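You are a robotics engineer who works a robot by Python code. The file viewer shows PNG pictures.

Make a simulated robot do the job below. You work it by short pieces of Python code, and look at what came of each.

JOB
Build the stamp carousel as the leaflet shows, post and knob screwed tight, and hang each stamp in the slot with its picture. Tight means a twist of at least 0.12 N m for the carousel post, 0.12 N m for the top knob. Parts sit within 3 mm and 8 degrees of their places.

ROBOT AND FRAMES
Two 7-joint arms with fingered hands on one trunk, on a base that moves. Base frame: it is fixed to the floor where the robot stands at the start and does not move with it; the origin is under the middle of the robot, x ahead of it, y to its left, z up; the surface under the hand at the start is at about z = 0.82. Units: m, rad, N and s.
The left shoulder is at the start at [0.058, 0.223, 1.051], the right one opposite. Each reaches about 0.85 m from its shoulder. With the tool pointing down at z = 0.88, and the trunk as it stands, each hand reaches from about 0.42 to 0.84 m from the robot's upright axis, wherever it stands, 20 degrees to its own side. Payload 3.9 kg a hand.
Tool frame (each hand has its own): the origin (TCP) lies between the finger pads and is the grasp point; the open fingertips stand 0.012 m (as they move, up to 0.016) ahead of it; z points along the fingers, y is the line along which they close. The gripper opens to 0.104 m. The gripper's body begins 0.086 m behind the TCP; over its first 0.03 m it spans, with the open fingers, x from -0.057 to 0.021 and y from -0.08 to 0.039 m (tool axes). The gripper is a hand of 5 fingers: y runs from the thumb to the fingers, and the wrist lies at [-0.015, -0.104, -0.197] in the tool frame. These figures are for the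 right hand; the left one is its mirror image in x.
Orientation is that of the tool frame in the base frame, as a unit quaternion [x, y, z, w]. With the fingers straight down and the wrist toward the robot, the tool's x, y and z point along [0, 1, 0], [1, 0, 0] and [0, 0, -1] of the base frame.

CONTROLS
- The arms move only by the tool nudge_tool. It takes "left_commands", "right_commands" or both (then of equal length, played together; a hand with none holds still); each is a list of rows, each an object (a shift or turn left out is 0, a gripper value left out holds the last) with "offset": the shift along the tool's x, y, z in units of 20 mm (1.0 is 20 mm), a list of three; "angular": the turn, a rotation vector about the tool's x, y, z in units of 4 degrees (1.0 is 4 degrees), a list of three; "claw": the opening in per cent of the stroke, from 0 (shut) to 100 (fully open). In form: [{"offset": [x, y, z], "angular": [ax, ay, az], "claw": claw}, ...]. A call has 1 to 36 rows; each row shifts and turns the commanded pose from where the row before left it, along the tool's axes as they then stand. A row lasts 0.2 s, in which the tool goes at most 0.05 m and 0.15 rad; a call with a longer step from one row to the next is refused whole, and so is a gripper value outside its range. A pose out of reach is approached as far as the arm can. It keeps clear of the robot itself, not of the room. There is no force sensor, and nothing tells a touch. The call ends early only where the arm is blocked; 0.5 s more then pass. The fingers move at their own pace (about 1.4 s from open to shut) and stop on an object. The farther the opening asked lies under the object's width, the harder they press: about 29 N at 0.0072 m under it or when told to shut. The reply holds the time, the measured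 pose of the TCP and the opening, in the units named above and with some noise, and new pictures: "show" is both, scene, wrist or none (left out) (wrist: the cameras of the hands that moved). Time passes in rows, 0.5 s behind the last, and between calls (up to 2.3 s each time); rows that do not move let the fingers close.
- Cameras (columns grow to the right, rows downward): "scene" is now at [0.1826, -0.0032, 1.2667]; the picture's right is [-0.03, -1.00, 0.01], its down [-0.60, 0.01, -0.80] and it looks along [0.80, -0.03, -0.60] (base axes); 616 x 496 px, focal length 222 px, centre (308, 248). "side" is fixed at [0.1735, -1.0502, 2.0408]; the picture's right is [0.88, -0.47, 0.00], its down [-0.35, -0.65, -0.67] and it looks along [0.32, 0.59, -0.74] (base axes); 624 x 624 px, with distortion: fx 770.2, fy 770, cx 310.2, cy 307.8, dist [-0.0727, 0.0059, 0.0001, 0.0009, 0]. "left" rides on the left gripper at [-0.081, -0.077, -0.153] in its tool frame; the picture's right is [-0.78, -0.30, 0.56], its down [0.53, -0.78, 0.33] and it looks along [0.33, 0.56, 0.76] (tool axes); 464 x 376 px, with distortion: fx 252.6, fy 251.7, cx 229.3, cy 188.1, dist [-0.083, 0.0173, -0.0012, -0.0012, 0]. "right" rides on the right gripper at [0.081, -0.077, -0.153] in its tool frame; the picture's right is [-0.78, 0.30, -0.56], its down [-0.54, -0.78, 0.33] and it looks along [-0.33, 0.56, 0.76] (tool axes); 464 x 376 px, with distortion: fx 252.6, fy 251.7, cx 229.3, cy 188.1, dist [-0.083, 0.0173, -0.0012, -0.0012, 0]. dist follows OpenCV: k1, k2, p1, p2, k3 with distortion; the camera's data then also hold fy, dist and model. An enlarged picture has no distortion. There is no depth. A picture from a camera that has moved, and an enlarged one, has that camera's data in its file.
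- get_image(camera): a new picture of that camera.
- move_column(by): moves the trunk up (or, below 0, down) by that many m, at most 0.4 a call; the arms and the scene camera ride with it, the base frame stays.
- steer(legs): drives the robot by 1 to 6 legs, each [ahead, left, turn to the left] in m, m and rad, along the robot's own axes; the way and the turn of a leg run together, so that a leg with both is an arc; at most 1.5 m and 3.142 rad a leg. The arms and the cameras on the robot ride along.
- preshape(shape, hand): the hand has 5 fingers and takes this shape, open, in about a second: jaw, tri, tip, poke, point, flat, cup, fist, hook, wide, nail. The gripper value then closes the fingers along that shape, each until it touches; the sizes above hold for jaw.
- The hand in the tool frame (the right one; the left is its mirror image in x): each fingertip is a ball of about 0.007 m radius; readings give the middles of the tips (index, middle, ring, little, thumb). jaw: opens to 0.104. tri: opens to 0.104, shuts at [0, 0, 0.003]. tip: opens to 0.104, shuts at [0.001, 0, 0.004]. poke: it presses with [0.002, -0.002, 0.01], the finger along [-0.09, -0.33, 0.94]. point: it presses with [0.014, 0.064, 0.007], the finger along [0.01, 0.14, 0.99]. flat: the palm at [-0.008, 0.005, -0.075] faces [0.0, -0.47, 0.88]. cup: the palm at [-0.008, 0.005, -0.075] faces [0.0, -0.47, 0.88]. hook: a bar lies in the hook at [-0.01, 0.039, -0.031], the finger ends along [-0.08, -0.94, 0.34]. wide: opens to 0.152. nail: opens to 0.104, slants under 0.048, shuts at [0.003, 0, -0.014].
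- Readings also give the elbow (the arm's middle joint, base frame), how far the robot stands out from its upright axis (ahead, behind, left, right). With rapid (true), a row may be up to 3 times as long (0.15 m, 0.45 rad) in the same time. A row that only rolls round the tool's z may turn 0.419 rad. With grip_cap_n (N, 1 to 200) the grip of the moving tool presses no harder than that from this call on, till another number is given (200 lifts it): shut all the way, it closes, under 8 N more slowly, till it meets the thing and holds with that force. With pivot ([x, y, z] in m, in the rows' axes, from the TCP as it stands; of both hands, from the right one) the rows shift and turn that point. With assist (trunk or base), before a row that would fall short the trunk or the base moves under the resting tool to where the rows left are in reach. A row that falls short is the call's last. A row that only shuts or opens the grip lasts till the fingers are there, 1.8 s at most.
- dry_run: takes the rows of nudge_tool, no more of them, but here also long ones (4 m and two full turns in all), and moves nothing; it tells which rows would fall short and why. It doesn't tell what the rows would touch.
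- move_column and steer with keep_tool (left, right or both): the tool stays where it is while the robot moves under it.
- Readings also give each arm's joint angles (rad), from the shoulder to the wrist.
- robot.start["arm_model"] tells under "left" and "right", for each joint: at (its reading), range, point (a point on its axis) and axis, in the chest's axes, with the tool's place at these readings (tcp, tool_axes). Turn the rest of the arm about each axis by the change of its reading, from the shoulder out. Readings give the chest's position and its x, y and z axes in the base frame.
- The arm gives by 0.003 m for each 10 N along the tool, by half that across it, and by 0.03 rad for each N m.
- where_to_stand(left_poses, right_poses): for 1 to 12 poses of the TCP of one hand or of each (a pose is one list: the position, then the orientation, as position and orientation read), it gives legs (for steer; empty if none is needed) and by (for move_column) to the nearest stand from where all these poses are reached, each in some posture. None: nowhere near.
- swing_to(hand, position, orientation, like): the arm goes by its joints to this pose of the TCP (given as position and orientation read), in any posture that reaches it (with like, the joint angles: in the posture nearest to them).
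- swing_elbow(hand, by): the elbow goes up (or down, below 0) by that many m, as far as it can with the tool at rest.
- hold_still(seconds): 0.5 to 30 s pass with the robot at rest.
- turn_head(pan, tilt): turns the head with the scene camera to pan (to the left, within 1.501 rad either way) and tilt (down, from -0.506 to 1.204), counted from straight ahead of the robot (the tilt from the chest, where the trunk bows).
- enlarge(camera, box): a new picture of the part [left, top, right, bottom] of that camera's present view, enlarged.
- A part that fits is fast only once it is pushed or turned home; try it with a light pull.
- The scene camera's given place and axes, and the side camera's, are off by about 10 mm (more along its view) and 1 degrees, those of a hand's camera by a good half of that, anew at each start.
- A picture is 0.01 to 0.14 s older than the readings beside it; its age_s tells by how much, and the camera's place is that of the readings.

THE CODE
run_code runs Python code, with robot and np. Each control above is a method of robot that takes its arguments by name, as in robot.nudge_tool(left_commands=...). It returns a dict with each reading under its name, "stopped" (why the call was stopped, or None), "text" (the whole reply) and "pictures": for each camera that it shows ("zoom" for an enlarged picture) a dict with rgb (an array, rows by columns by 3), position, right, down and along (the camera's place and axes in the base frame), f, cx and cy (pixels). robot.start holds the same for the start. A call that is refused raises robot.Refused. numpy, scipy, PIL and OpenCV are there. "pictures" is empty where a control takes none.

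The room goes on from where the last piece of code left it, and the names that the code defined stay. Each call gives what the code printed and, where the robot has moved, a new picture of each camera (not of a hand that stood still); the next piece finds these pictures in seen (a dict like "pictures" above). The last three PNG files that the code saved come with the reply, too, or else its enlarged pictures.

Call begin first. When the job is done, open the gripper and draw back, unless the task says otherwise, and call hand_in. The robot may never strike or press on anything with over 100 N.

Request:
begin()

```text
The code runs in /workdir/runs/start0.
time_s: 0.0
left_position: [0.4843, 0.2339, 1.0627]
left_orientation: [0.707, 0.707, -0.001, 0.0]
left_gripper_width: 0.1035
left_shape: jaw
left_fingertips: [[-0.0055, 0.0568, 0.0021], [0.0113, 0.0591, 0.0037], [0.0282, 0.0602, 0.0002], [0.043, 0.0563, -0.0195], [-0.0001, -0.0592, 0.0023]]
left_joint angles: [1.663, 0.794, -0.702, 1.963, 1.204, -2.011, 0.871]
left_elbow: [0.298, 0.4483, 1.0488]
right_position: [0.4026, -0.1716, 1.0463]
right_orientation: [0.707, 0.707, 0.0, 0.0]
right_gripper_width: 0.1037
right_shape: jaw
right_fingertips: [[0.0063, 0.0582, 0.0031], [-0.0112, 0.059, 0.0035], [-0.028, 0.0587, 0.0005], [-0.0423, 0.0568, -0.0189], [0.0003, -0.0591, 0.0015]]
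right_joint angles: [1.892, 0.822, -0.955, 2.25, 1.454, -1.96, 1.302]
right_elbow: [0.288, -0.4515, 1.0974]
trunk travel left (down, up): [-0.175, 0.216]
robot x, y, heading: [-0.0019, -0.0005, 0.002]
stands out: [0.56, 0.424, 0.528, 0.528]
chest position: [0.0203, -0.0001, 1.0571]
chest axes: [[0.9857, 0.0, -0.1683], [0.0, 1.0, -0.0001], [0.1683, 0.0001, 0.9857]]
head pan, tilt: [-0.031, 0.473]
at 0 s; pictures: scene, right, left, side
```

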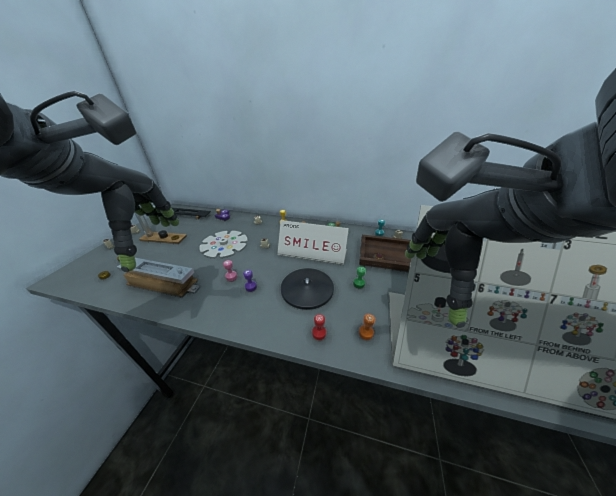

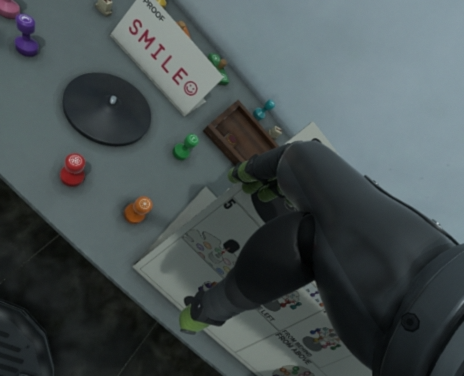

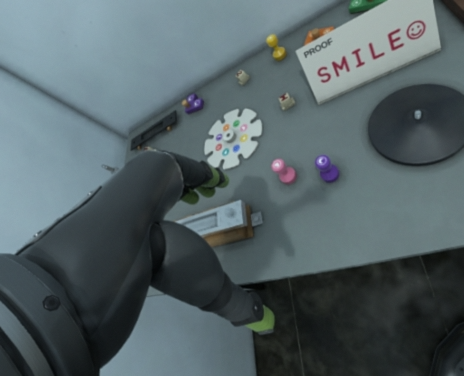

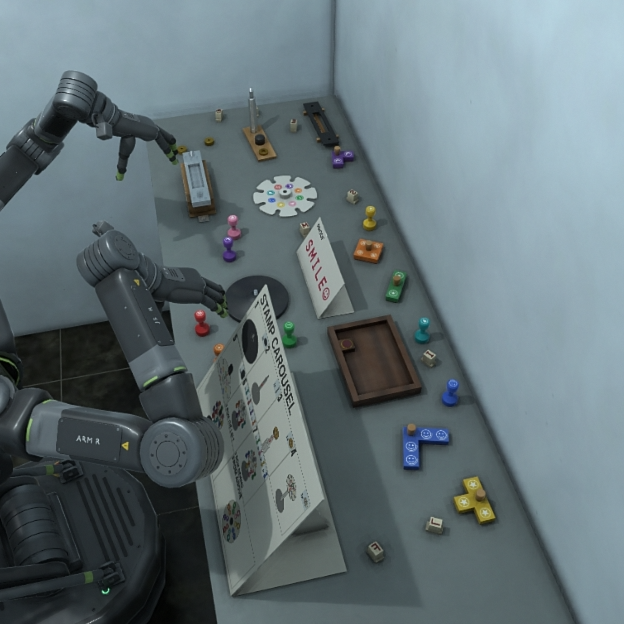

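```python
from PIL import Image
import cv2, json
print({k:(v if k not in('pictures','text') else None) for k,v in robot.start.items()})
def save(p,name):
    Image.fromarray(np.asarray(p['rgb']).astype('uint8')).save(name)
def zoom(cam,box,name=None):
    r=robot.enlarge(camera=cam,box=box)
    p=r['pictures']['zoom']
    if name: save(p,name)
    return p
z1=zoom('scene',[390,200,616,420],'a.png')
z2=zoom('side',[160,70,380,270],'b.png')
z3=zoom('side',[180,270,380,600],'c.png')
print({k:v for k,v in z1.items() if k!='rgb'}, z1['rgb'].shape)
```

```text
{'stopped': None, 'text': None, 'time_s': 0.0, 'left_position': [0.4843, 0.2339, 1.0627], 'left_orientation': [0.707, 0.707, -0.001, 0.0], 'left_gripper_width': 0.1035, 'left_shape': 'jaw', 'left_fingertips': [[-0.0055, 0.0568, 0.0021], [0.0113, 0.0591, 0.0037], [0.0282, 0.0602, 0.0002], [0.043, 0.0563, -0.0195], [-0.0001, -0.0592, 0.0023]], 'left_joint angles': [1.663, 0.794, -0.702, 1.963, 1.204, -2.011, 0.871], 'left_elbow': [0.298, 0.4483, 1.0488], 'right_position': [0.4026, -0.1716, 1.0463], 'right_orientation': [0.707, 0.707, 0.0, 0.0], 'right_gripper_width': 0.1037, 'right_shape': 'jaw', 'right_fingertips': [[0.0063, 0.0582, 0.0031], [-0.0112, 0.059, 0.0035], [-0.028, 0.0587, 0.0005], [-0.0423, 0.0568, -0.0189], [0.0003, -0.0591, 0.0015]], 'right_joint angles': [1.892, 0.822, -0.955, 2.25, 1.454, -1.96, 1.302], 'right_elbow': [0.288, -0.4515, 1.0974], 'trunk travel left (down, up)': [-0.175, 0.216], 'robot x, y, heading': [-0.0019, -0.0005, 0.002], 'stands out': [0.56, 0.424, 0.528, 0.528], 'chest position': [0.0203, -0.0001, 1.0571], 'chest axes': [[0.9857, 0.0, -0.1683], [0.0, 1.0, -0.0001], [0.1683, 0.0001, 0.9857]], 'head pan, tilt': [-0.031, 0.473], 'pictures': None, 'arm_model': {'left': {'at': [1.66382, 0.79343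, -0.70232, 1.96419, 1.2041, -2.01132, 0.87057], 'range': [[-1.15192, 2.96706], [-0.40143, 2.56563], [-2.56563, 2.56563], [0.03491, 2.51327], [-2.86234, 2.86234], [-2.00713, 2.00713], [-3.00197, 3.00197]], 'point': [[0.0381, 0.1534, 0.0004], [0.0381, 0.2229, 0.0004], [0.1067, 0.293, 0.007], [0.2745, 0.4473, 0.0383], [0.299, 0.3901, 0.115], [0.3173, 0.2478, 0.2623], [0.3574, 0.2479, 0.2246]], 'axis': [[0.0, -1.0, -0.0001], [-0.0945, -0.0001, 0.9955], [-0.6982, -0.7128, -0.0664], [0.6028, -0.5353, -0.5917], [-0.0891, 0.6918, -0.7166], [-0.5241, -0.6444, -0.5569], [-0.7281, -0.0002, 0.6855]], 'slides': [False, False, False, False, False, False, False], 'tcp': [0.4536, 0.2329, 0.0856], 'tool_axes': [[-0.0001, 1.0, 0.0002], [0.9856, 0.0001, 0.169], [0.169, 0.0002, -0.9856]]}, 'right': {'at': [1.89141, 0.82275, -0.95417, 2.25008, 1.45334, -1.95948, 1.30219], 'range': [[-1.15192, 2.96706], [-0.40143, 2.56563], [-2.56563, 2.56563], [0.03491, 2.51327], [-2.86234, 2.86234], [-2.00713, 2.00713], [-3.00197, 3.00197]], 'point': [[0.0381, -0.1537, 0.0004], [0.0381, -0.2232, 0.0004], [0.1015, -0.2952, 0.0215], [0.2571, -0.4522, 0.0857], [0.2617, -0.3703, 0.1408], [0.2398, -0.1869, 0.231], [0.2798, -0.1869, 0.1933]], 'axis': [[0.0, -1.0, -0.0001], [0.3168, 0.0001, -0.9485], [0.6452, -0.733, 0.2154], [-0.6605, -0.3935, 0.6395], [-0.1065, 0.8922, 0.4389], [0.6607, -0.2664, 0.7018], [0.728, -0.0006, -0.6856]], 'slides': [False, False, False, False, False, False, False], 'tcp': [0.376, -0.172, 0.0543], 'tool_axes': [[0.0012, 1.0, 0.0003], [0.9857, -0.0012, 0.1688], [0.1688, 0.0001, -0.9857]]}}}
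{'position': array([ 0.1826, -0.0032,  1.2667]), 'right': array([-0.0312, -0.9995,  0.0055]), 'down': array([-0.5991,  0.0143, -0.8005]), 'along': array([ 0.8001, -0.0283, -0.5992]), 'f': 501.1, 'cx': -78.4, 'cy': 108.2, 'age_s': 0.047} (496, 616, 3)
at 0 s; pictures: a.png, b.png, c.png
```

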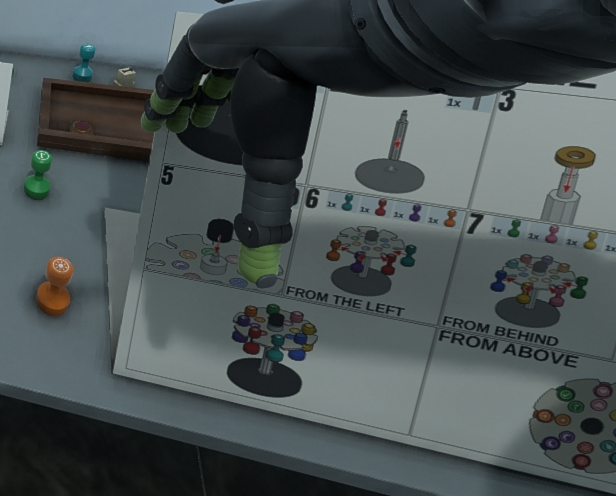

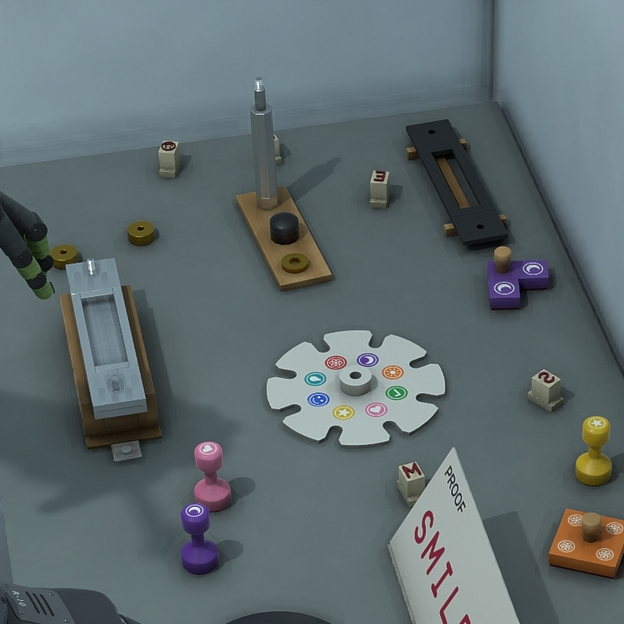

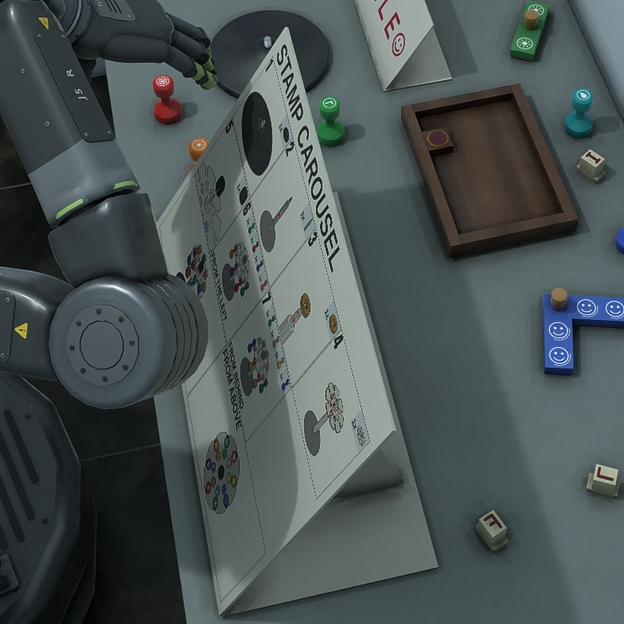

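```python
from scipy.spatial.transform import Rotation as Rot, Slerp
S={'last':robot.start}
def upd(r):
    if 'left_position' in r: S['last']=r
    return r
def pose(h):
    r=S['last']; return np.array(r[h+'_position']), Rot.from_quat(r[h+'_orientation'])
def rows_between(p0,R0,p1,R1,step=0.03,astep=0.12,claw=None,n=None):
    p0=np.array(p0,float);p1=np.array(p1,float)
    d=np.linalg.norm(p1-p0); rv=(R0.inv()*R1).as_rotvec(); a=np.linalg.norm(rv)
    if n is None: n=max(1,int(np.ceil(d/step-1e-9)),int(np.ceil(a/astep-1e-9)))
    rows=[]; R=R0
    for i in range(n):
        off=R.inv().apply((p1-p0)/n)
        row={'offset':(off/0.02).tolist(),'angular':(np.degrees(rv/n)/4).tolist()}
        if claw is not None: row['claw']=claw
        rows.append(row); R=R*Rot.from_rotvec(rv/n)
    return rows
def brief(r,hs=('left','right')):
    s='t=%.1f stopped=%s'%(r.get('time_s',-1),r.get('stopped'))
    for h in hs:
        if h+'_position' in r: s+='\n  %s p=%s q=%s w=%s'%(h,r[h+'_position'],r[h+'_orientation'],r[h+'_gripper_width'])
    print(s)
RD=Rot.from_quat([0.70710678,0.70710678,0,0])
p,R=pose('right')
r=upd(robot.nudge_tool(right_commands=rows_between(p,R,p+[-0.02,0.05,0.22],R)))
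print(r['text'])
r=upd(robot.turn_head(pan=-0.8,tilt=0.55))
print(r['text'])
```

```text
time_s: 2.9
left_position: [0.4844, 0.2344, 1.0625]
left_orientation: [0.707, 0.707, -0.001, 0.0]
left_gripper_width: 0.1035
left_shape: jaw
left_fingertips: [[-0.0055, 0.0568, 0.0021], [0.0113, 0.0591, 0.0037], [0.0282, 0.0602, 0.0002], [0.043, 0.0563, -0.0195], [-0.0001, -0.0592, 0.0023]]
left_joint angles: [1.667, 0.792, -0.702, 1.962, 1.204, -2.014, 0.869]
left_elbow: [0.2989, 0.4471, 1.0504]
right_position: [0.3793, -0.1229, 1.2664]
right_orientation: [0.707, 0.707, -0.001, 0.001]
right_gripper_width: 0.1037
right_shape: jaw
right_fingertips: [[0.0063, 0.0582, 0.0031], [-0.0112, 0.059, 0.0035], [-0.028, 0.0587, 0.0005], [-0.0423, 0.0568, -0.0189], [0.0003, -0.0591, 0.0015]]
right_joint angles: [2.684, 0.552, -1.358, 1.562, 1.84, -1.934, 1.089]
right_elbow: [0.226, -0.3766, 1.2865]
right joints allow a turn about the tool's z of: [0.524, -2.094]
trunk travel left (down, up): [-0.175, 0.216]
robot x, y, heading: [-0.0019, -0.0005, 0.002]
stands out: [0.56, 0.424, 0.528, 0.45]
chest position: [0.0197, -0.0005, 1.0569]
chest axes: [[0.9856, -0.0001, -0.1691], [0.0, 1.0, -0.0005], [0.1691, 0.0005, 0.9856]]
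head pan, tilt: [-0.031, 0.473]
time_s: 4.4
left_position: [0.4843, 0.2343, 1.0637]
left_orientation: [0.707, 0.707, -0.001, 0.0]
left_gripper_width: 0.1035
left_shape: jaw
left_fingertips: [[-0.0055, 0.0568, 0.0021], [0.0113, 0.0591, 0.0037], [0.0282, 0.0602, 0.0002], [0.043, 0.0563, -0.0195], [-0.0001, -0.0592, 0.0023]]
left_joint angles: [1.665, 0.792, -0.702, 1.962, 1.204, -2.014, 0.869]
left_elbow: [0.2989, 0.4471, 1.0504]
right_position: [0.3793, -0.1226, 1.2663]
right_orientation: [0.707, 0.707, 0.0, 0.0]
right_gripper_width: 0.1037
right_shape: jaw
right_fingertips: [[0.0063, 0.0582, 0.0031], [-0.0112, 0.059, 0.0035], [-0.028, 0.0587, 0.0005], [-0.0423, 0.0568, -0.0189], [0.0003, -0.0591, 0.0015]]
right_joint angles: [2.684, 0.552, -1.358, 1.562, 1.841, -1.934, 1.089]
right_elbow: [0.226, -0.3766, 1.2865]
trunk travel left (down, up): [-0.175, 0.216]
robot x, y, heading: [-0.0019, -0.0005, 0.002]
stands out: [0.56, 0.424, 0.528, 0.45]
chest position: [0.0197, -0.0005, 1.0569]
chest axes: [[0.9856, -0.0001, -0.1691], [0.0, 1.0, -0.0005], [0.1691, 0.0005, 0.9856]]
head pan, tilt: [-0.799, 0.55]
at 4 s; pictures: scene, right, side
```

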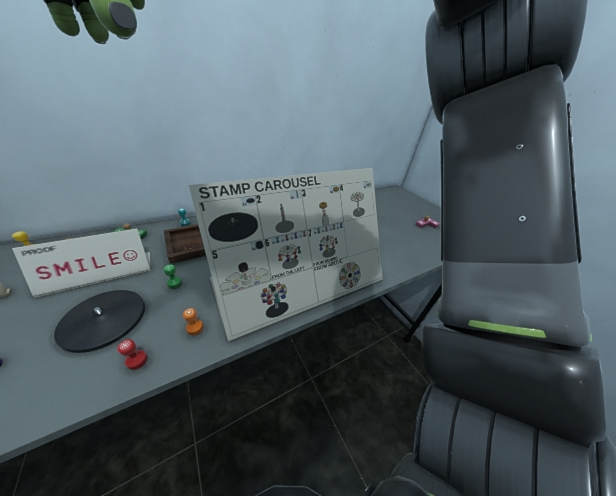

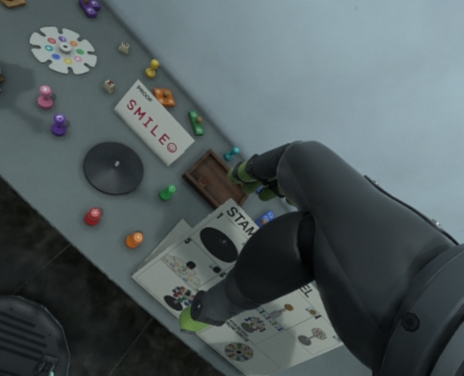

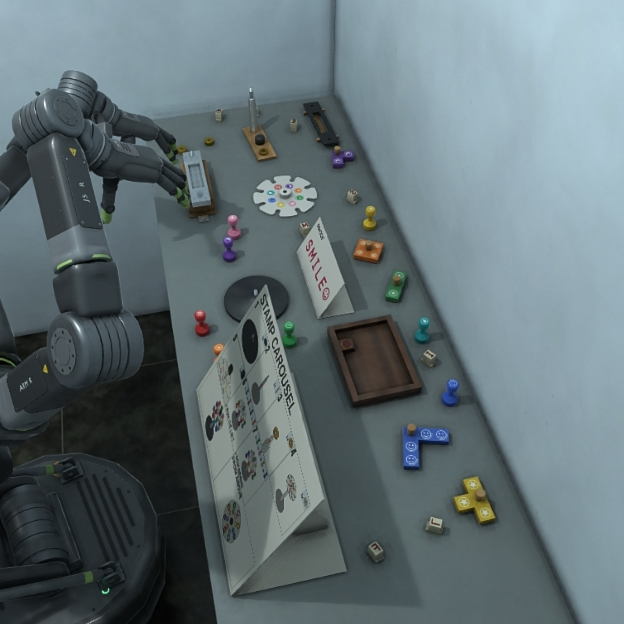

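```python
zoom('scene',[190,165,310,262],'a.png')
zoom('scene',[285,165,390,250],'b.png')
zoom('scene',[205,230,385,345],'c.png');
```

```text
at 4 s; pictures: a.png, b.png, c.png
```

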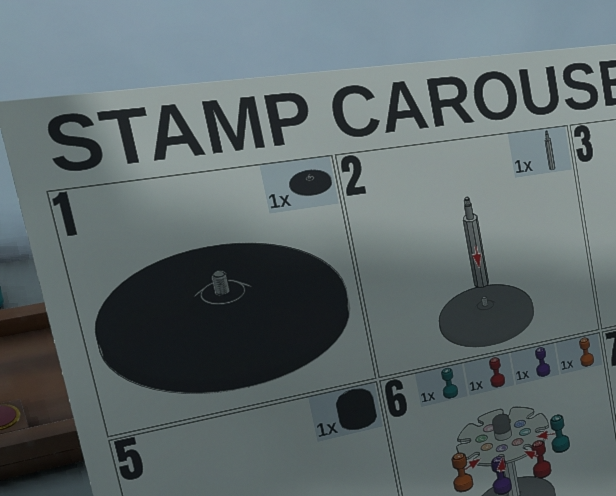

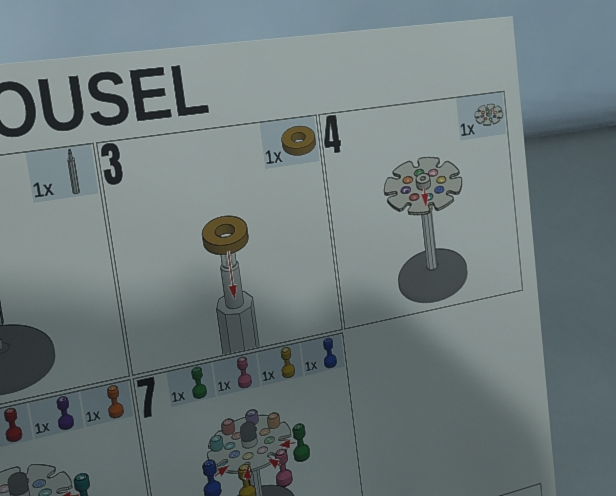

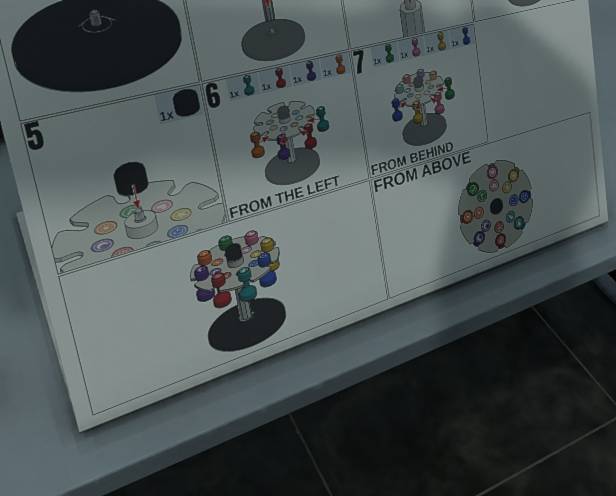

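```python
zoom('scene',[262,228,318,275],'a.png')
zoom('scene',[250,275,305,322],'b.png')
zoom('scene',[320,252,375,297],'c.png');
```

```text
at 4 s; pictures: a.png, b.png, c.png
```

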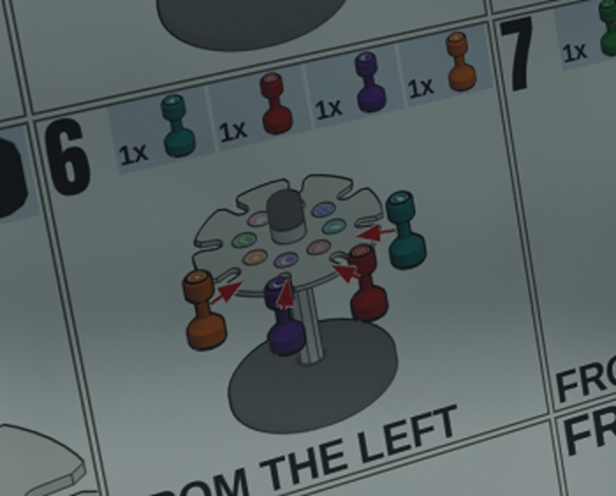

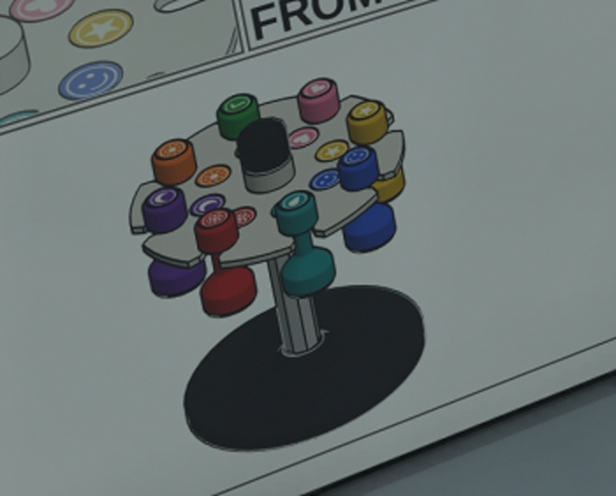

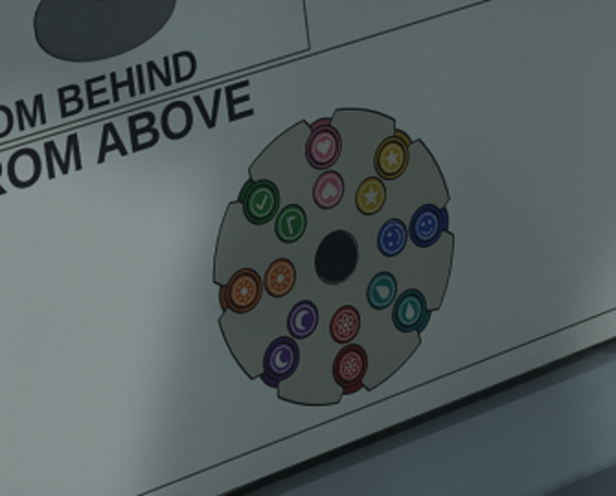

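```python
def camK(p):
    return np.array([[p['f'],0,p['cx']],[0,p.get('fy',p['f']),p['cy']],[0,0,1.]])
def camR(p):
    M=np.array([p['right'],p['down'],p['along']],float).T
    u,s,vt=np.linalg.svd(M); return u@vt
def ray(p,uv):
    d=np.array(p.get('dist',[0,0,0,0,0]),float)
    x=cv2.undistortPoints(np.array([[uv]],float),camK(p),d)[0,0]
    v=camR(p)@np.array([x[0],x[1],1.]); return np.array(p['position'],float),v/np.linalg.norm(v)
def onz(p,uv,z):
    o,v=ray(p,uv); return o+v*(z-o[2])/v[2]
def proj(p,X):
    X=np.atleast_2d(np.array(X,float)); Xc=(X-np.array(p['position']))@camR(p)
    d=np.array(p.get('dist',[0,0,0,0,0]),float)
    return cv2.projectPoints(Xc,np.zeros(3),np.zeros(3),camK(p),d)[0][:,0]
def tri(obs):
    A=np.zeros((3,3));b=np.zeros(3)
    rs=[ray(p,uv) for p,uv in obs]
    for o,v in rs:
        P=np.eye(3)-np.outer(v,v);A+=P;b+=P@o
    X=np.linalg.solve(A,b)
    return X,[round(float(np.linalg.norm(np.cross(X-o,v))),4) for o,v in rs]
np.set_printoptions(precision=4,suppress=True)
P0=robot.start['pictures']
for k in P0: print(k,{a:b for a,b in P0[k].items() if a!='rgb'})
sc=P0['scene'];sd=P0['side']
for n,a,b in [('stud',(307,281),(255,292)),('red',(319.5,318),(200,315)),('green',(361,269),(289,326)),('purple',(249,273),(228,242)),('pink',(228,264),(233,219)),('teal',(381,221),(424,321)),('yellow',(283,211),(371,210)),('disc',(223.5,241),(285.5,192))]:
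    print(n,*tri([(sc,a),(sd,b)]))
for n,a in [('edge',(28,291)),('edge',(616,440)),('edge',(300,361))]: print(n,onz(sc,a,0.82))
for n,a in [('edge',(146,121)),('edge',(217,624)),('back',(335,95)),('back',(579,624)),('post',(254,131)),('knob',(260,141)),('washer',(263,153)),('blue',(450,401)),('teal',(422,339)),('yellow',(369,226)),('leaf',(230,596)),('leaf',(346,572)),('proof',(318,318)),('proof',(354,313)),('tray',(354,405)),('tray',(425,393)),('tray',(392,322))]: print(n,onz(sd,a,0.82))
```

```text
scene {'position': array([ 0.1826, -0.0032,  1.2667]), 'right': array([-0.0312, -0.9995,  0.0055]), 'down': array([-0.5991,  0.0143, -0.8005]), 'along': array([ 0.8001, -0.0283, -0.5992]), 'f': 222.2, 'cx': 308.0, 'cy': 248.0, 'age_s': 0.047}
right {'position': array([ 0.3247, -0.0885,  1.1984]), 'right': array([ 0.2962, -0.7766,  0.5562]), 'down': array([-0.7781, -0.5338, -0.3311]), 'along': array([ 0.5541, -0.3346, -0.7623]), 'f': 252.6, 'cx': 229.3, 'cy': 188.1, 'fy': 251.7, 'dist': array([-0.083 ,  0.0173, -0.0012, -0.0012,  0.    ]), 'model': 'radial', 'age_s': 0.031}
left {'position': array([0.4075, 0.1521, 1.2167]), 'right': array([-0.296 , -0.7768, -0.5559]), 'down': array([-0.7773,  0.534 , -0.3325]), 'along': array([ 0.5551,  0.3337, -0.7619]), 'f': 252.6, 'cx': 229.3, 'cy': 188.1, 'fy': 251.7, 'dist': array([-0.083 ,  0.0173, -0.0012, -0.0012,  0.    ]), 'model': 'radial', 'age_s': 0.023}
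side {'position': array([ 0.1735, -1.0502,  2.0408]), 'right': array([ 0.8802, -0.4745,  0.    ]), 'down': array([-0.3509, -0.6509, -0.6732]), 'along': array([ 0.3194,  0.5925, -0.7395]), 'f': 770.2, 'cx': 310.2, 'cy': 307.8, 'fy': 770.0, 'dist': array([-0.0727,  0.0059,  0.0001,  0.0009,  0.    ]), 'model': 'radial', 'age_s': 0.03}
stud [ 0.5976 -0.0127  0.8565] [0.0069, 0.0069]
red [ 0.4647 -0.0359  0.8805] [0.0048, 0.0048]
green [ 0.6071 -0.1524  0.8852] [0.0058, 0.0058]
purple [0.6048 0.1346 0.879 ] [0.005, 0.005]
pink [0.6467 0.2002 0.876 ] [0.0068, 0.0068]
teal [ 0.8462 -0.2735  0.8895] [0.0075, 0.0075]
yellow [0.9342 0.0684 0.885 ] [0.0069, 0.0069]
disc [0.8159 0.2686 0.8368] [0.0093, 0.0093]
edge [0.6072 0.721  0.82  ]
edge [ 0.2658 -0.491   0.82  ]
edge [0.403  0.0034 0.82  ]
edge [0.6322 0.763  0.82  ]
edge [ 0.2516 -0.5954  0.82  ]
back [1.1579 0.6253 0.82  ]
back [ 0.7539 -0.8702  0.82  ]
post [0.8752 0.5744 0.82  ]
knob [0.8694 0.5248 0.82  ]
washer [0.8531 0.4726 0.82  ]
blue [ 0.8232 -0.4152  0.82  ]
teal [ 0.8631 -0.2587  0.82  ]
yellow [0.9485 0.0931 0.82  ]
leaf [ 0.2887 -0.5637  0.82  ]
leaf [ 0.4737 -0.617   0.82  ]
proof [ 0.7015 -0.1055  0.82  ]
proof [ 0.7759 -0.1295  0.82  ]
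tray [ 0.6549 -0.3347  0.82  ]
tray [ 0.7913 -0.3762  0.82  ]
tray [ 0.8335 -0.1895  0.82  ]
at 4 s; pictures: none, as the robot has not moved
```

```python
TH=np.radians(-15.6)
RT=Rot.from_euler('z',TH)
def W(u,v,z): return RT.apply([u,v,z])
def T(p): return RT.inv().apply(p)
for n,a,z in [('wall',(30,335),0),('wall',(150,314),0),('base',(165,545),0.2),('base',(160,500),0.2),('base',(140,600),0.2),('base',(165,545),0.1)]: print(n,T(onz(sd,a,z)))
for n,a,z in [('wall',(160,390),0),('wall',(75,496),0),('wall',(400,400),0),('wall',(200,340),0)]: print(n,T(onz(sc,a,z)))
s2=seen['scene']
print('leaf top L',T(tri([(s2,(190,184)),(sd,(266,284))])[0]),'R',T(tri([(s2,(373,168)),(sd,(326,499))])[0]))
print('leaf bot L',T(tri([(s2,(228,340)),(sd,(196,388))])[0]),'R',T(tri([(s2,(383,280)),(sd,(230,596))])[0]))
print('proof',T(tri([(sc,(279,220)),(sd,(320,218))])[0]),T(tri([(sc,(349,226)),(sd,(345,280))])[0]))
r=upd(robot.turn_head(pan=0.0,tilt=1.2))
save(r['pictures']['scene'],'a.png')
r=upd(robot.turn_head(pan=0.7,tilt=0.6))
```

```text
wall [-0.1285  0.938   0.    ]
wall [0.2943 0.9441 0.    ]
base [ 0.2784 -0.045   0.2   ]
base [0.2785 0.0854 0.2   ]
base [ 0.2038 -0.1754  0.2   ]
base [0.2691 0.005  0.1   ]
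wall [0.4586 0.8877 0.    ]
wall [0.0749 0.9266 0.    ]
wall [ 0.7076 -0.3025  0.    ]
wall [0.749  0.8588 0.    ]
leaf top L [ 0.5773 -0.0532  1.0901] R [ 0.5761 -0.4788  1.0954]
leaf bot L [ 0.4249 -0.0507  0.829 ] R [ 0.4199 -0.4756  0.8336]
proof [0.753  0.2821 0.9193] [0.7517 0.0659 0.9346]
at 7 s; pictures: scene, side, a.png
```

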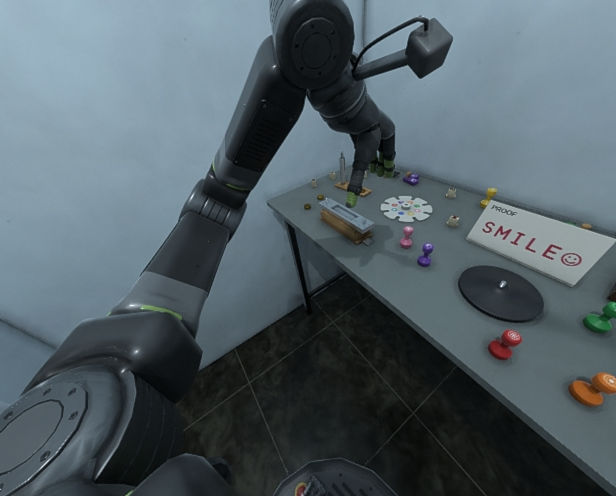

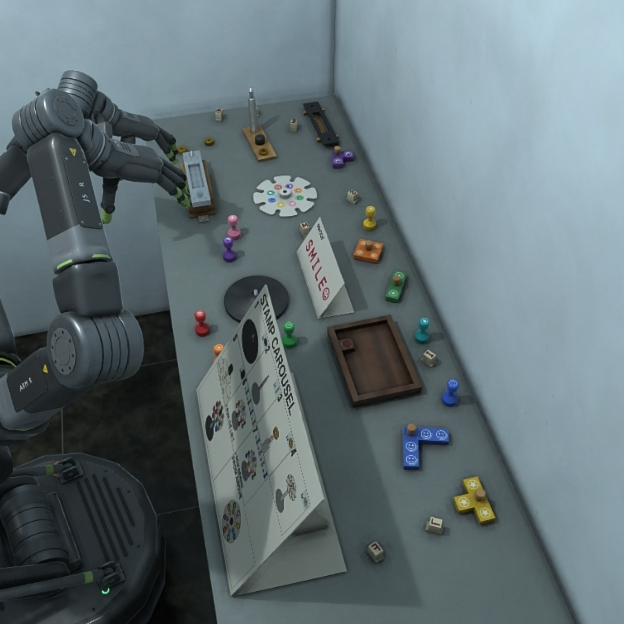

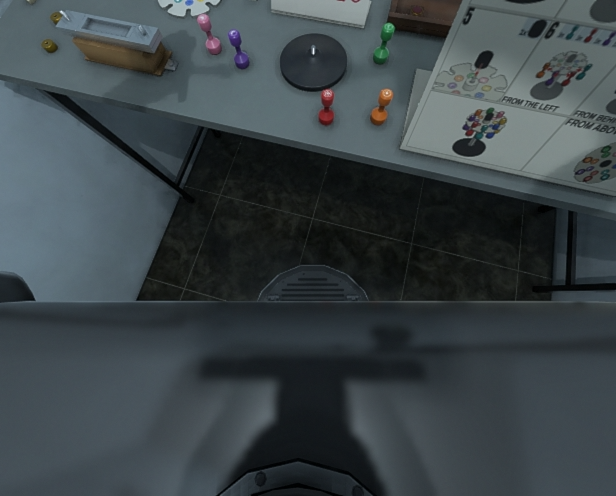

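```python
r=upd(robot.turn_head(pan=0.2,tilt=0.6))
r=upd(robot.steer(legs=[[0,0,-0.274],[0.05,0.25,0]]))
print(r['text'])
print(T(r['robot x, y, heading'][:2]+[0]))
```

```text
time_s: 11.9
left_position: [0.6421, 0.3226, 1.0619]
left_orientation: [0.794, 0.607, -0.001, -0.001]
left_gripper_width: 0.1035
left_shape: jaw
left_fingertips: [[-0.0055, 0.0568, 0.0021], [0.0113, 0.0591, 0.0037], [0.0282, 0.0602, 0.0002], [0.043, 0.0563, -0.0195], [-0.0001, -0.0592, 0.0023]]
left_joint angles: [1.665, 0.792, -0.702, 1.962, 1.204, -2.012, 0.869]
left_elbow: [0.5192, 0.5792, 1.0458]
right_position: [0.4487, 0.0067, 1.2671]
right_orientation: [0.795, 0.607, -0.002, 0.0]
right_gripper_width: 0.1037
right_shape: jaw
right_fingertips: [[0.0063, 0.0582, 0.0031], [-0.0112, 0.059, 0.0035], [-0.028, 0.0587, 0.0005], [-0.0423, 0.0568, -0.0189], [0.0003, -0.0591, 0.0015]]
right_joint angles: [2.684, 0.55, -1.358, 1.562, 1.84, -1.934, 1.089]
right_elbow: [0.228, -0.1982, 1.29]
trunk travel left (down, up): [-0.174, 0.217]
robot x, y, heading: [0.1126, 0.2272, -0.265]
stands out: [0.56, 0.424, 0.529, 0.448]
chest position: [0.1331, 0.2177, 1.0564]
chest axes: [[0.9511, -0.2583, -0.1693], [0.2618, 0.9651, -0.0015], [0.1638, -0.0429, 0.9856]]
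head pan, tilt: [0.201, 0.6]
[0.0474 0.2491 0.    ]
at 12 s; pictures: scene, right, left, side
```

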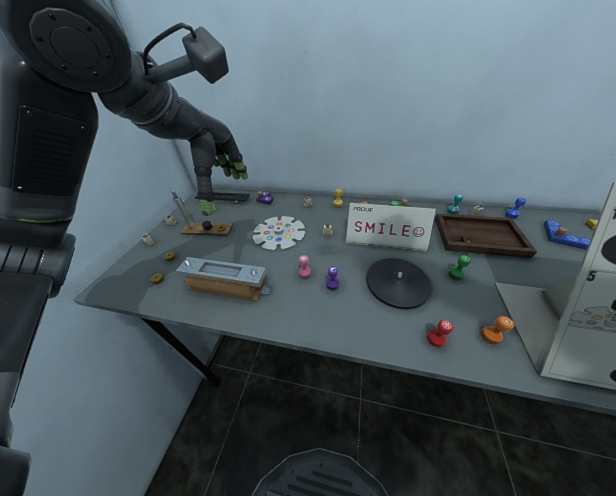

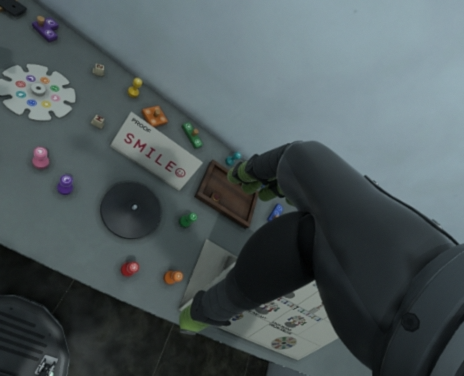

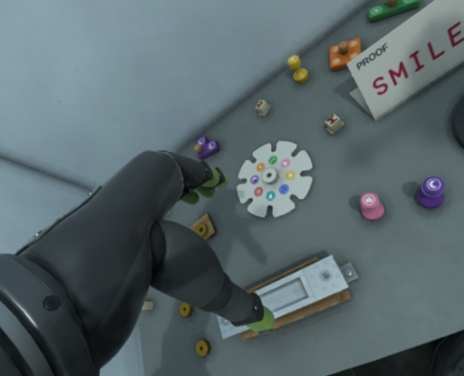

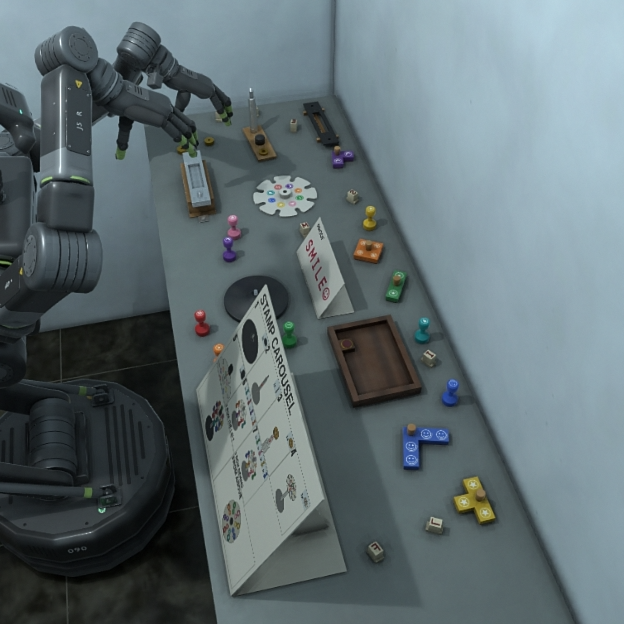

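```python
import datetime
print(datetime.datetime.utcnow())
for sh in ['tri','tip','nail']:
    r=upd(robot.preshape(shape=sh,hand='right'))
    print(sh,r['right_gripper_width'],r['right_fingertips'])
    for c in [40,20]:
        r=upd(robot.nudge_tool(right_commands=[{'claw':c}]))
        print('  ',c,r['time_s'],r['right_gripper_width'],r['right_fingertips'],r['right_position'])
    zoom('side',[110,90,230,190],sh+'.png')
    r=upd(robot.nudge_tool(right_commands=[{'claw':100}]))
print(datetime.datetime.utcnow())
```

```text
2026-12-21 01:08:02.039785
tri 0.1019 [[0.0089, 0.0586, 0.0029], [-0.0093, 0.0596, 0.0033], [-0.0246, -0.0087, -0.0497], [-0.0362, -0.0088, -0.0552], [0.0003, -0.0591, 0.0015]]
   40 14.5 0.0412 [[0.0089, 0.0283, 0.0046], [-0.0088, 0.0282, 0.0038], [-0.0257, -0.0065, -0.0556], [-0.0375, -0.0094, -0.0617], [0.0001, -0.0291, 0.0038]] [0.4485, 0.0051, 1.268]
   20 16.0 0.0186 [[0.0076, 0.0173, 0.0041], [-0.0094, 0.0172, 0.0046], [-0.0241, -0.0074, -0.054], [-0.0374, -0.008, -0.062], [0.0002, -0.018, 0.0028]] [0.4485, 0.0051, 1.2679]
tip 0.1003 [[0.0008, 0.0537, 0.0045], [-0.0092, -0.0032, -0.0448], [-0.0241, -0.0074, -0.054], [-0.0374, -0.008, -0.062], [-0.0003, -0.0593, 0.0024]]
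   40 20.1 0.0393 [[0.0005, 0.0277, 0.0044], [-0.0088, -0.0041, -0.0468], [-0.0241, -0.0074, -0.054], [-0.0359, -0.0076, -0.0617], [-0.0003, -0.0286, 0.0025]] [0.4485, 0.0051, 1.2679]
   20 21.4 0.0186 [[0.0019, 0.0154, 0.0038], [-0.0088, -0.0041, -0.0468], [-0.0253, -0.0076, -0.0559], [-0.0359, -0.0076, -0.0617], [0.0002, -0.0174, 0.0028]] [0.4485, 0.0051, 1.2679]
nail 0.0984 [[0.0002, 0.058, 0.0017], [-0.0088, -0.0041, -0.0468], [-0.0253, -0.0076, -0.0559], [-0.0359, -0.0076, -0.0617], [0.0, -0.0589, 0.0023]]
   40 29.4 0.041 [[0.0011, 0.0274, -0.0142], [-0.0088, -0.0041, -0.0468], [-0.0254, -0.0072, -0.0546], [-0.0359, -0.0076, -0.0617], [0.0016, -0.0279, -0.0151]] [0.4485, 0.0051, 1.2679]
   20 30.9 0.0198 [[0.0026, 0.0156, -0.0139], [-0.0088, -0.0041, -0.0468], [-0.0254, -0.0072, -0.0546], [-0.0359, -0.0076, -0.0617], [0.0022, -0.0185, -0.0148]] [0.4485, 0.0051, 1.2679]
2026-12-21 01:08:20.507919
at 36 s; pictures: scene, right, side, tri.png, tip.png, nail.png
```

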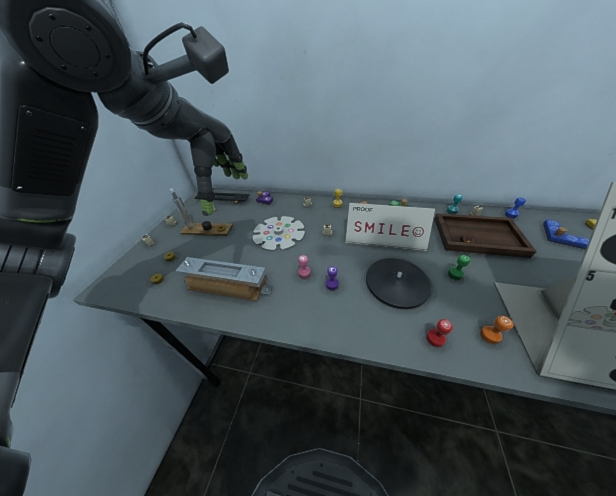

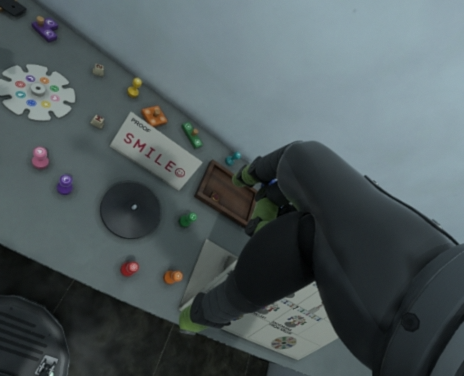

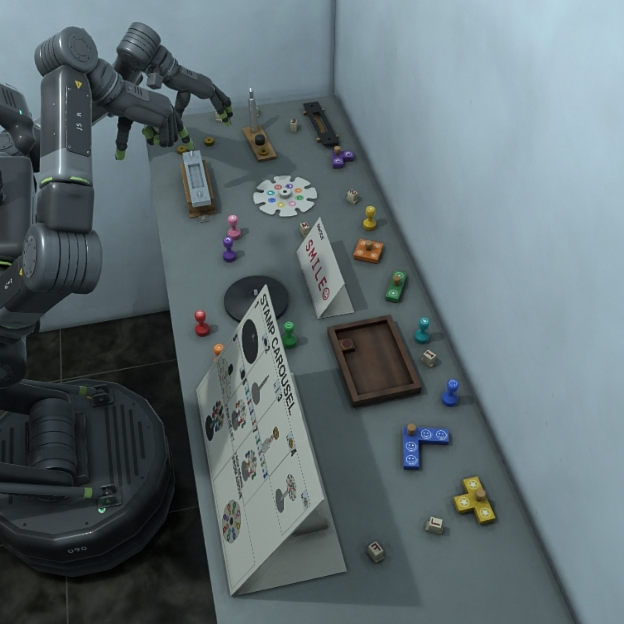

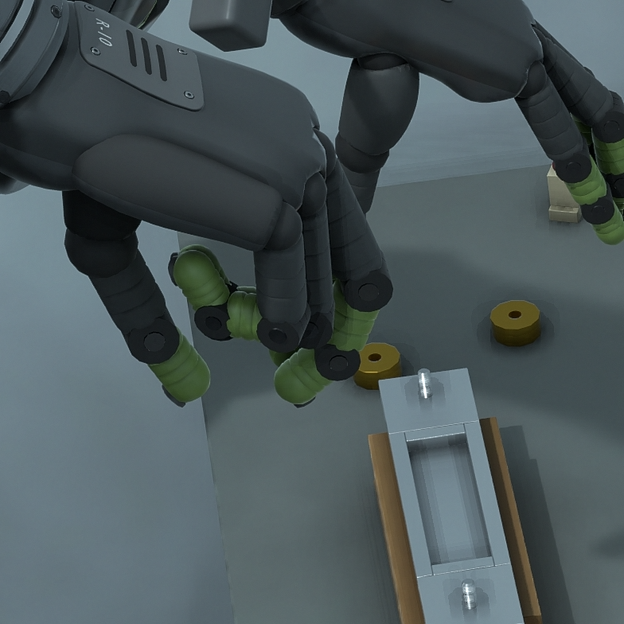

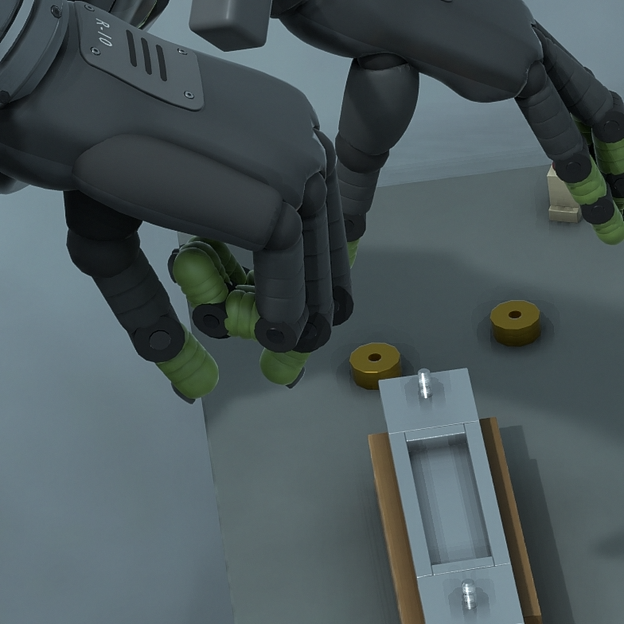

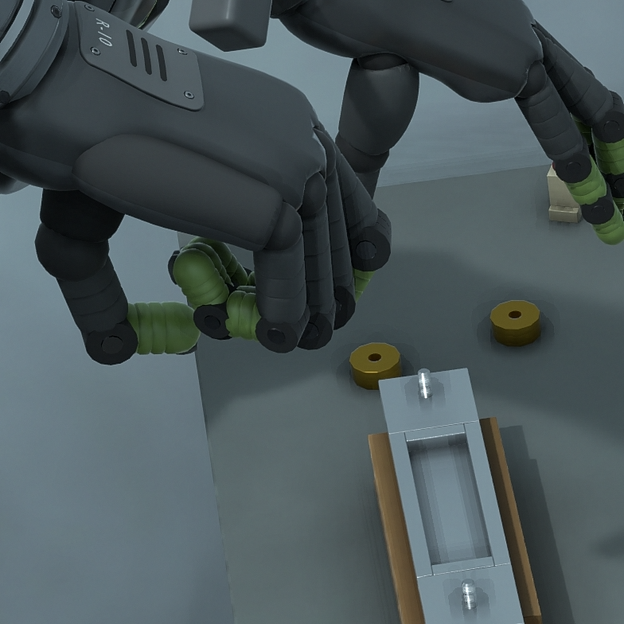

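```python
r=upd(robot.preshape(shape='tip',hand='right'))
def Rt(yaw=0,pitch=0,roll=0):
    return RT*Rot.from_euler('z',yaw,degrees=True)*Rot.from_euler('y',-pitch,degrees=True)*Rot.from_euler('x',roll,degrees=True)*RD
def angs(R):
    e=(RT.inv()*R*RD.inv()).as_euler('ZYX',degrees=True); return np.array([e[0],-e[1],e[2]])
def st(h):
    r=S['last'];p,R=pose(h)
    print('%s t=%.1f uvz=%s ypr=%s w=%.4f q=%s elb=%s stop=%s'%(h,r['time_s'],T(p),angs(R).round(1),r[h+'_gripper_width'],r[h+'_joint angles'],T(r[h+'_elbow']).round(3),r.get('stopped')))
def nud(h,rows,**kw):
    r=None
    for i in range(0,len(rows),36):
        r=upd(robot.nudge_tool(**{h+'_commands':rows[i:i+36]},**kw))
        if r['stopped']: print('STOPPED',r['stopped']); break
    return r
def go(h,uvz,R=None,step=0.03,astep=0.12,claw=None,quiet=False,**kw):
    p0,R0=pose(h)
    if R is None: R=R0
    r=nud(h,rows_between(p0,R0,W(*uvz),R,step,astep,claw),**kw)
    if not quiet: st(h)
    return r
def dry(h,wps):
    p0,R0=pose(h);rows=[]
    for uvz,R in wps:
        rows+=rows_between(p0,R0,W(*uvz),R,n=3);p0,R0=W(*uvz),R
    r=robot.dry_run(**{h+'_commands':rows}); print(r['text']); return r
dry('left',[((0.60,0.68,1.08),Rt(30,10))]);
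```

```text
every row is in reach
left fingertips at the last pose, as now bent (base frame): [[0.817, 0.503, 1.088], [0.814, 0.52, 1.087], [0.81, 0.537, 1.091], [0.8, 0.55, 1.109], [0.704, 0.48, 1.069]]
at 37 s; pictures: scene, side
```

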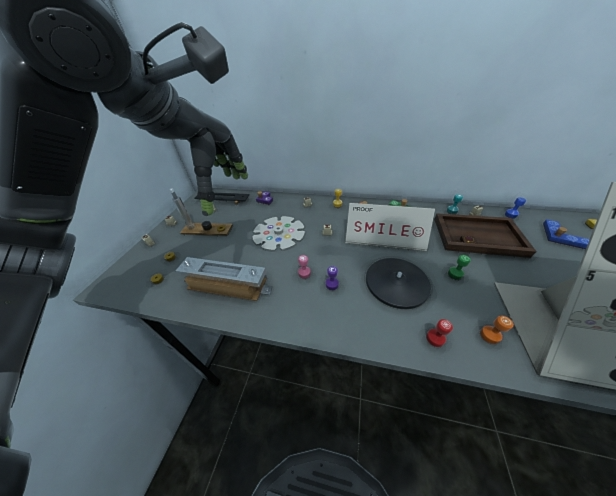

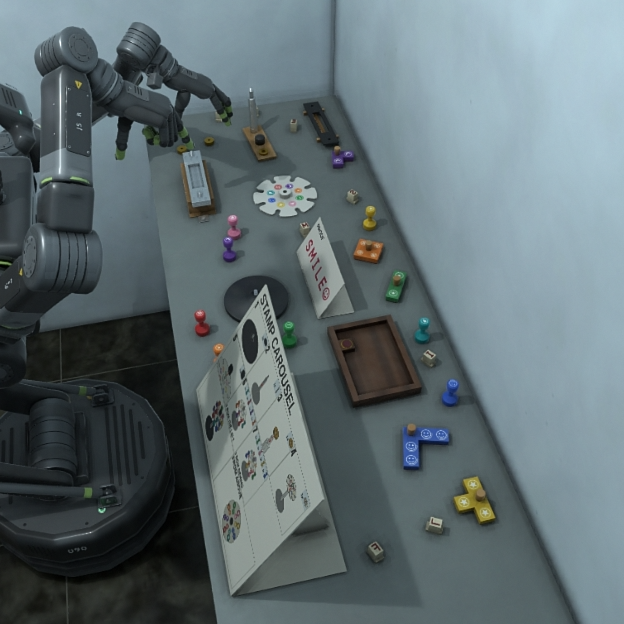

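```python
SZ={'left':(464,376),'right':(464,376),'scene':(616,496),'side':(624,624)}
def img(cam):
    r=robot.get_image(camera=cam); return r['pictures'][cam]
def look(cam,uvz,size,p=None,name=None):
    if p is None: p=img(cam)
    X=W(*uvz); Xc=(X-p['position'])@camR(p)
    if Xc[2]<0.02: return None
    c=proj(p,X)[0]; w,h=SZ[cam]
    hh=max(size/2*p['f']/Xc[2],h/12.5); hw=hh*w/h
    if not(0<c[0]<w and 0<c[1]<h): return None
    hh=min(hh,h/2);hw=min(hw,w/2)
    cx=np.clip(c[0],hw,w-hw);cy=np.clip(c[1],hh,h-hh)
    z=zoom(cam,[int(round(cx-hw)),int(round(cy-hh)),int(round(cx+hw)),int(round(cy+hh))],name)
    z['cam']=cam; z['t']=S['last']['time_s']
    return z
TG={'disc':((0.713,0.479,0.825),0.16),'pink':((0.569,0.367,0.87),0.06),'purple':((0.546,0.293,0.87),0.06),'yellow':((0.881,0.318,0.87),0.06),'stud':((0.579,0.149,0.84),0.06),'red':((0.457,0.091,0.87),0.06),'green':((0.626,0.017,0.87),0.06),'orange':((0.47,-0.01,0.87),0.06),'knob':((0.69,0.71,0.84),0.12),'posttop':((0.688,0.789,0.95),0.1)}
VIEWS=[]
def survey(cam,names=None):
    p=img(cam); v={'cam':cam,'full':p,'z':{},'read':{k:x for k,x in S['last'].items() if k not in('pictures','text')}}
    for n in (names or TG):
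        z=look(cam,*TG[n],p=p)
        if z is not None: v['z'][n]=z
    VIEWS.append(v); return v
def sheet(ims,name,cols=4,scale=1.0):
    ims=[np.asarray(i['rgb'] if isinstance(i,dict) else i).astype('uint8') for i in ims]
    if scale!=1: ims=[cv2.resize(i,None,fx=scale,fy=scale,interpolation=cv2.INTER_AREA if scale<1 else cv2.INTER_CUBIC) for i in ims]
    h=max(i.shape[0] for i in ims);w=max(i.shape[1] for i in ims);cols=min(cols,len(ims))
    rws=(len(ims)+cols-1)//cols; o=np.zeros((rws*h,cols*w,3),'uint8')
    for k,i in enumerate(ims): o[(k//cols)*h:(k//cols)*h+i.shape[0],(k%cols)*w:(k%cols)*w+i.shape[1]]=i
    Image.fromarray(o).save(name)
r=upd(robot.preshape(shape='tri',hand='left'))
survey('left')
go('left',(0.62,0.56,1.0),Rt(0,0)); v=survey('left')
sheet([v['full']]+list(v['z'].values()),'a.png',3); print(list(v['z']))
```

```text
left t=39.9 uvz=[0.6173 0.5585 1.0003] ypr=[-0.1 -0.   0. ] w=0.1022 q=[1.623, 0.96, -0.923, 1.716, 1.169, -1.609, 0.6] elb=[0.305 0.732 1.04 ] stop=None
['disc', 'yellow', 'knob', 'posttop']
at 40 s; pictures: scene, left, side, a.png
```

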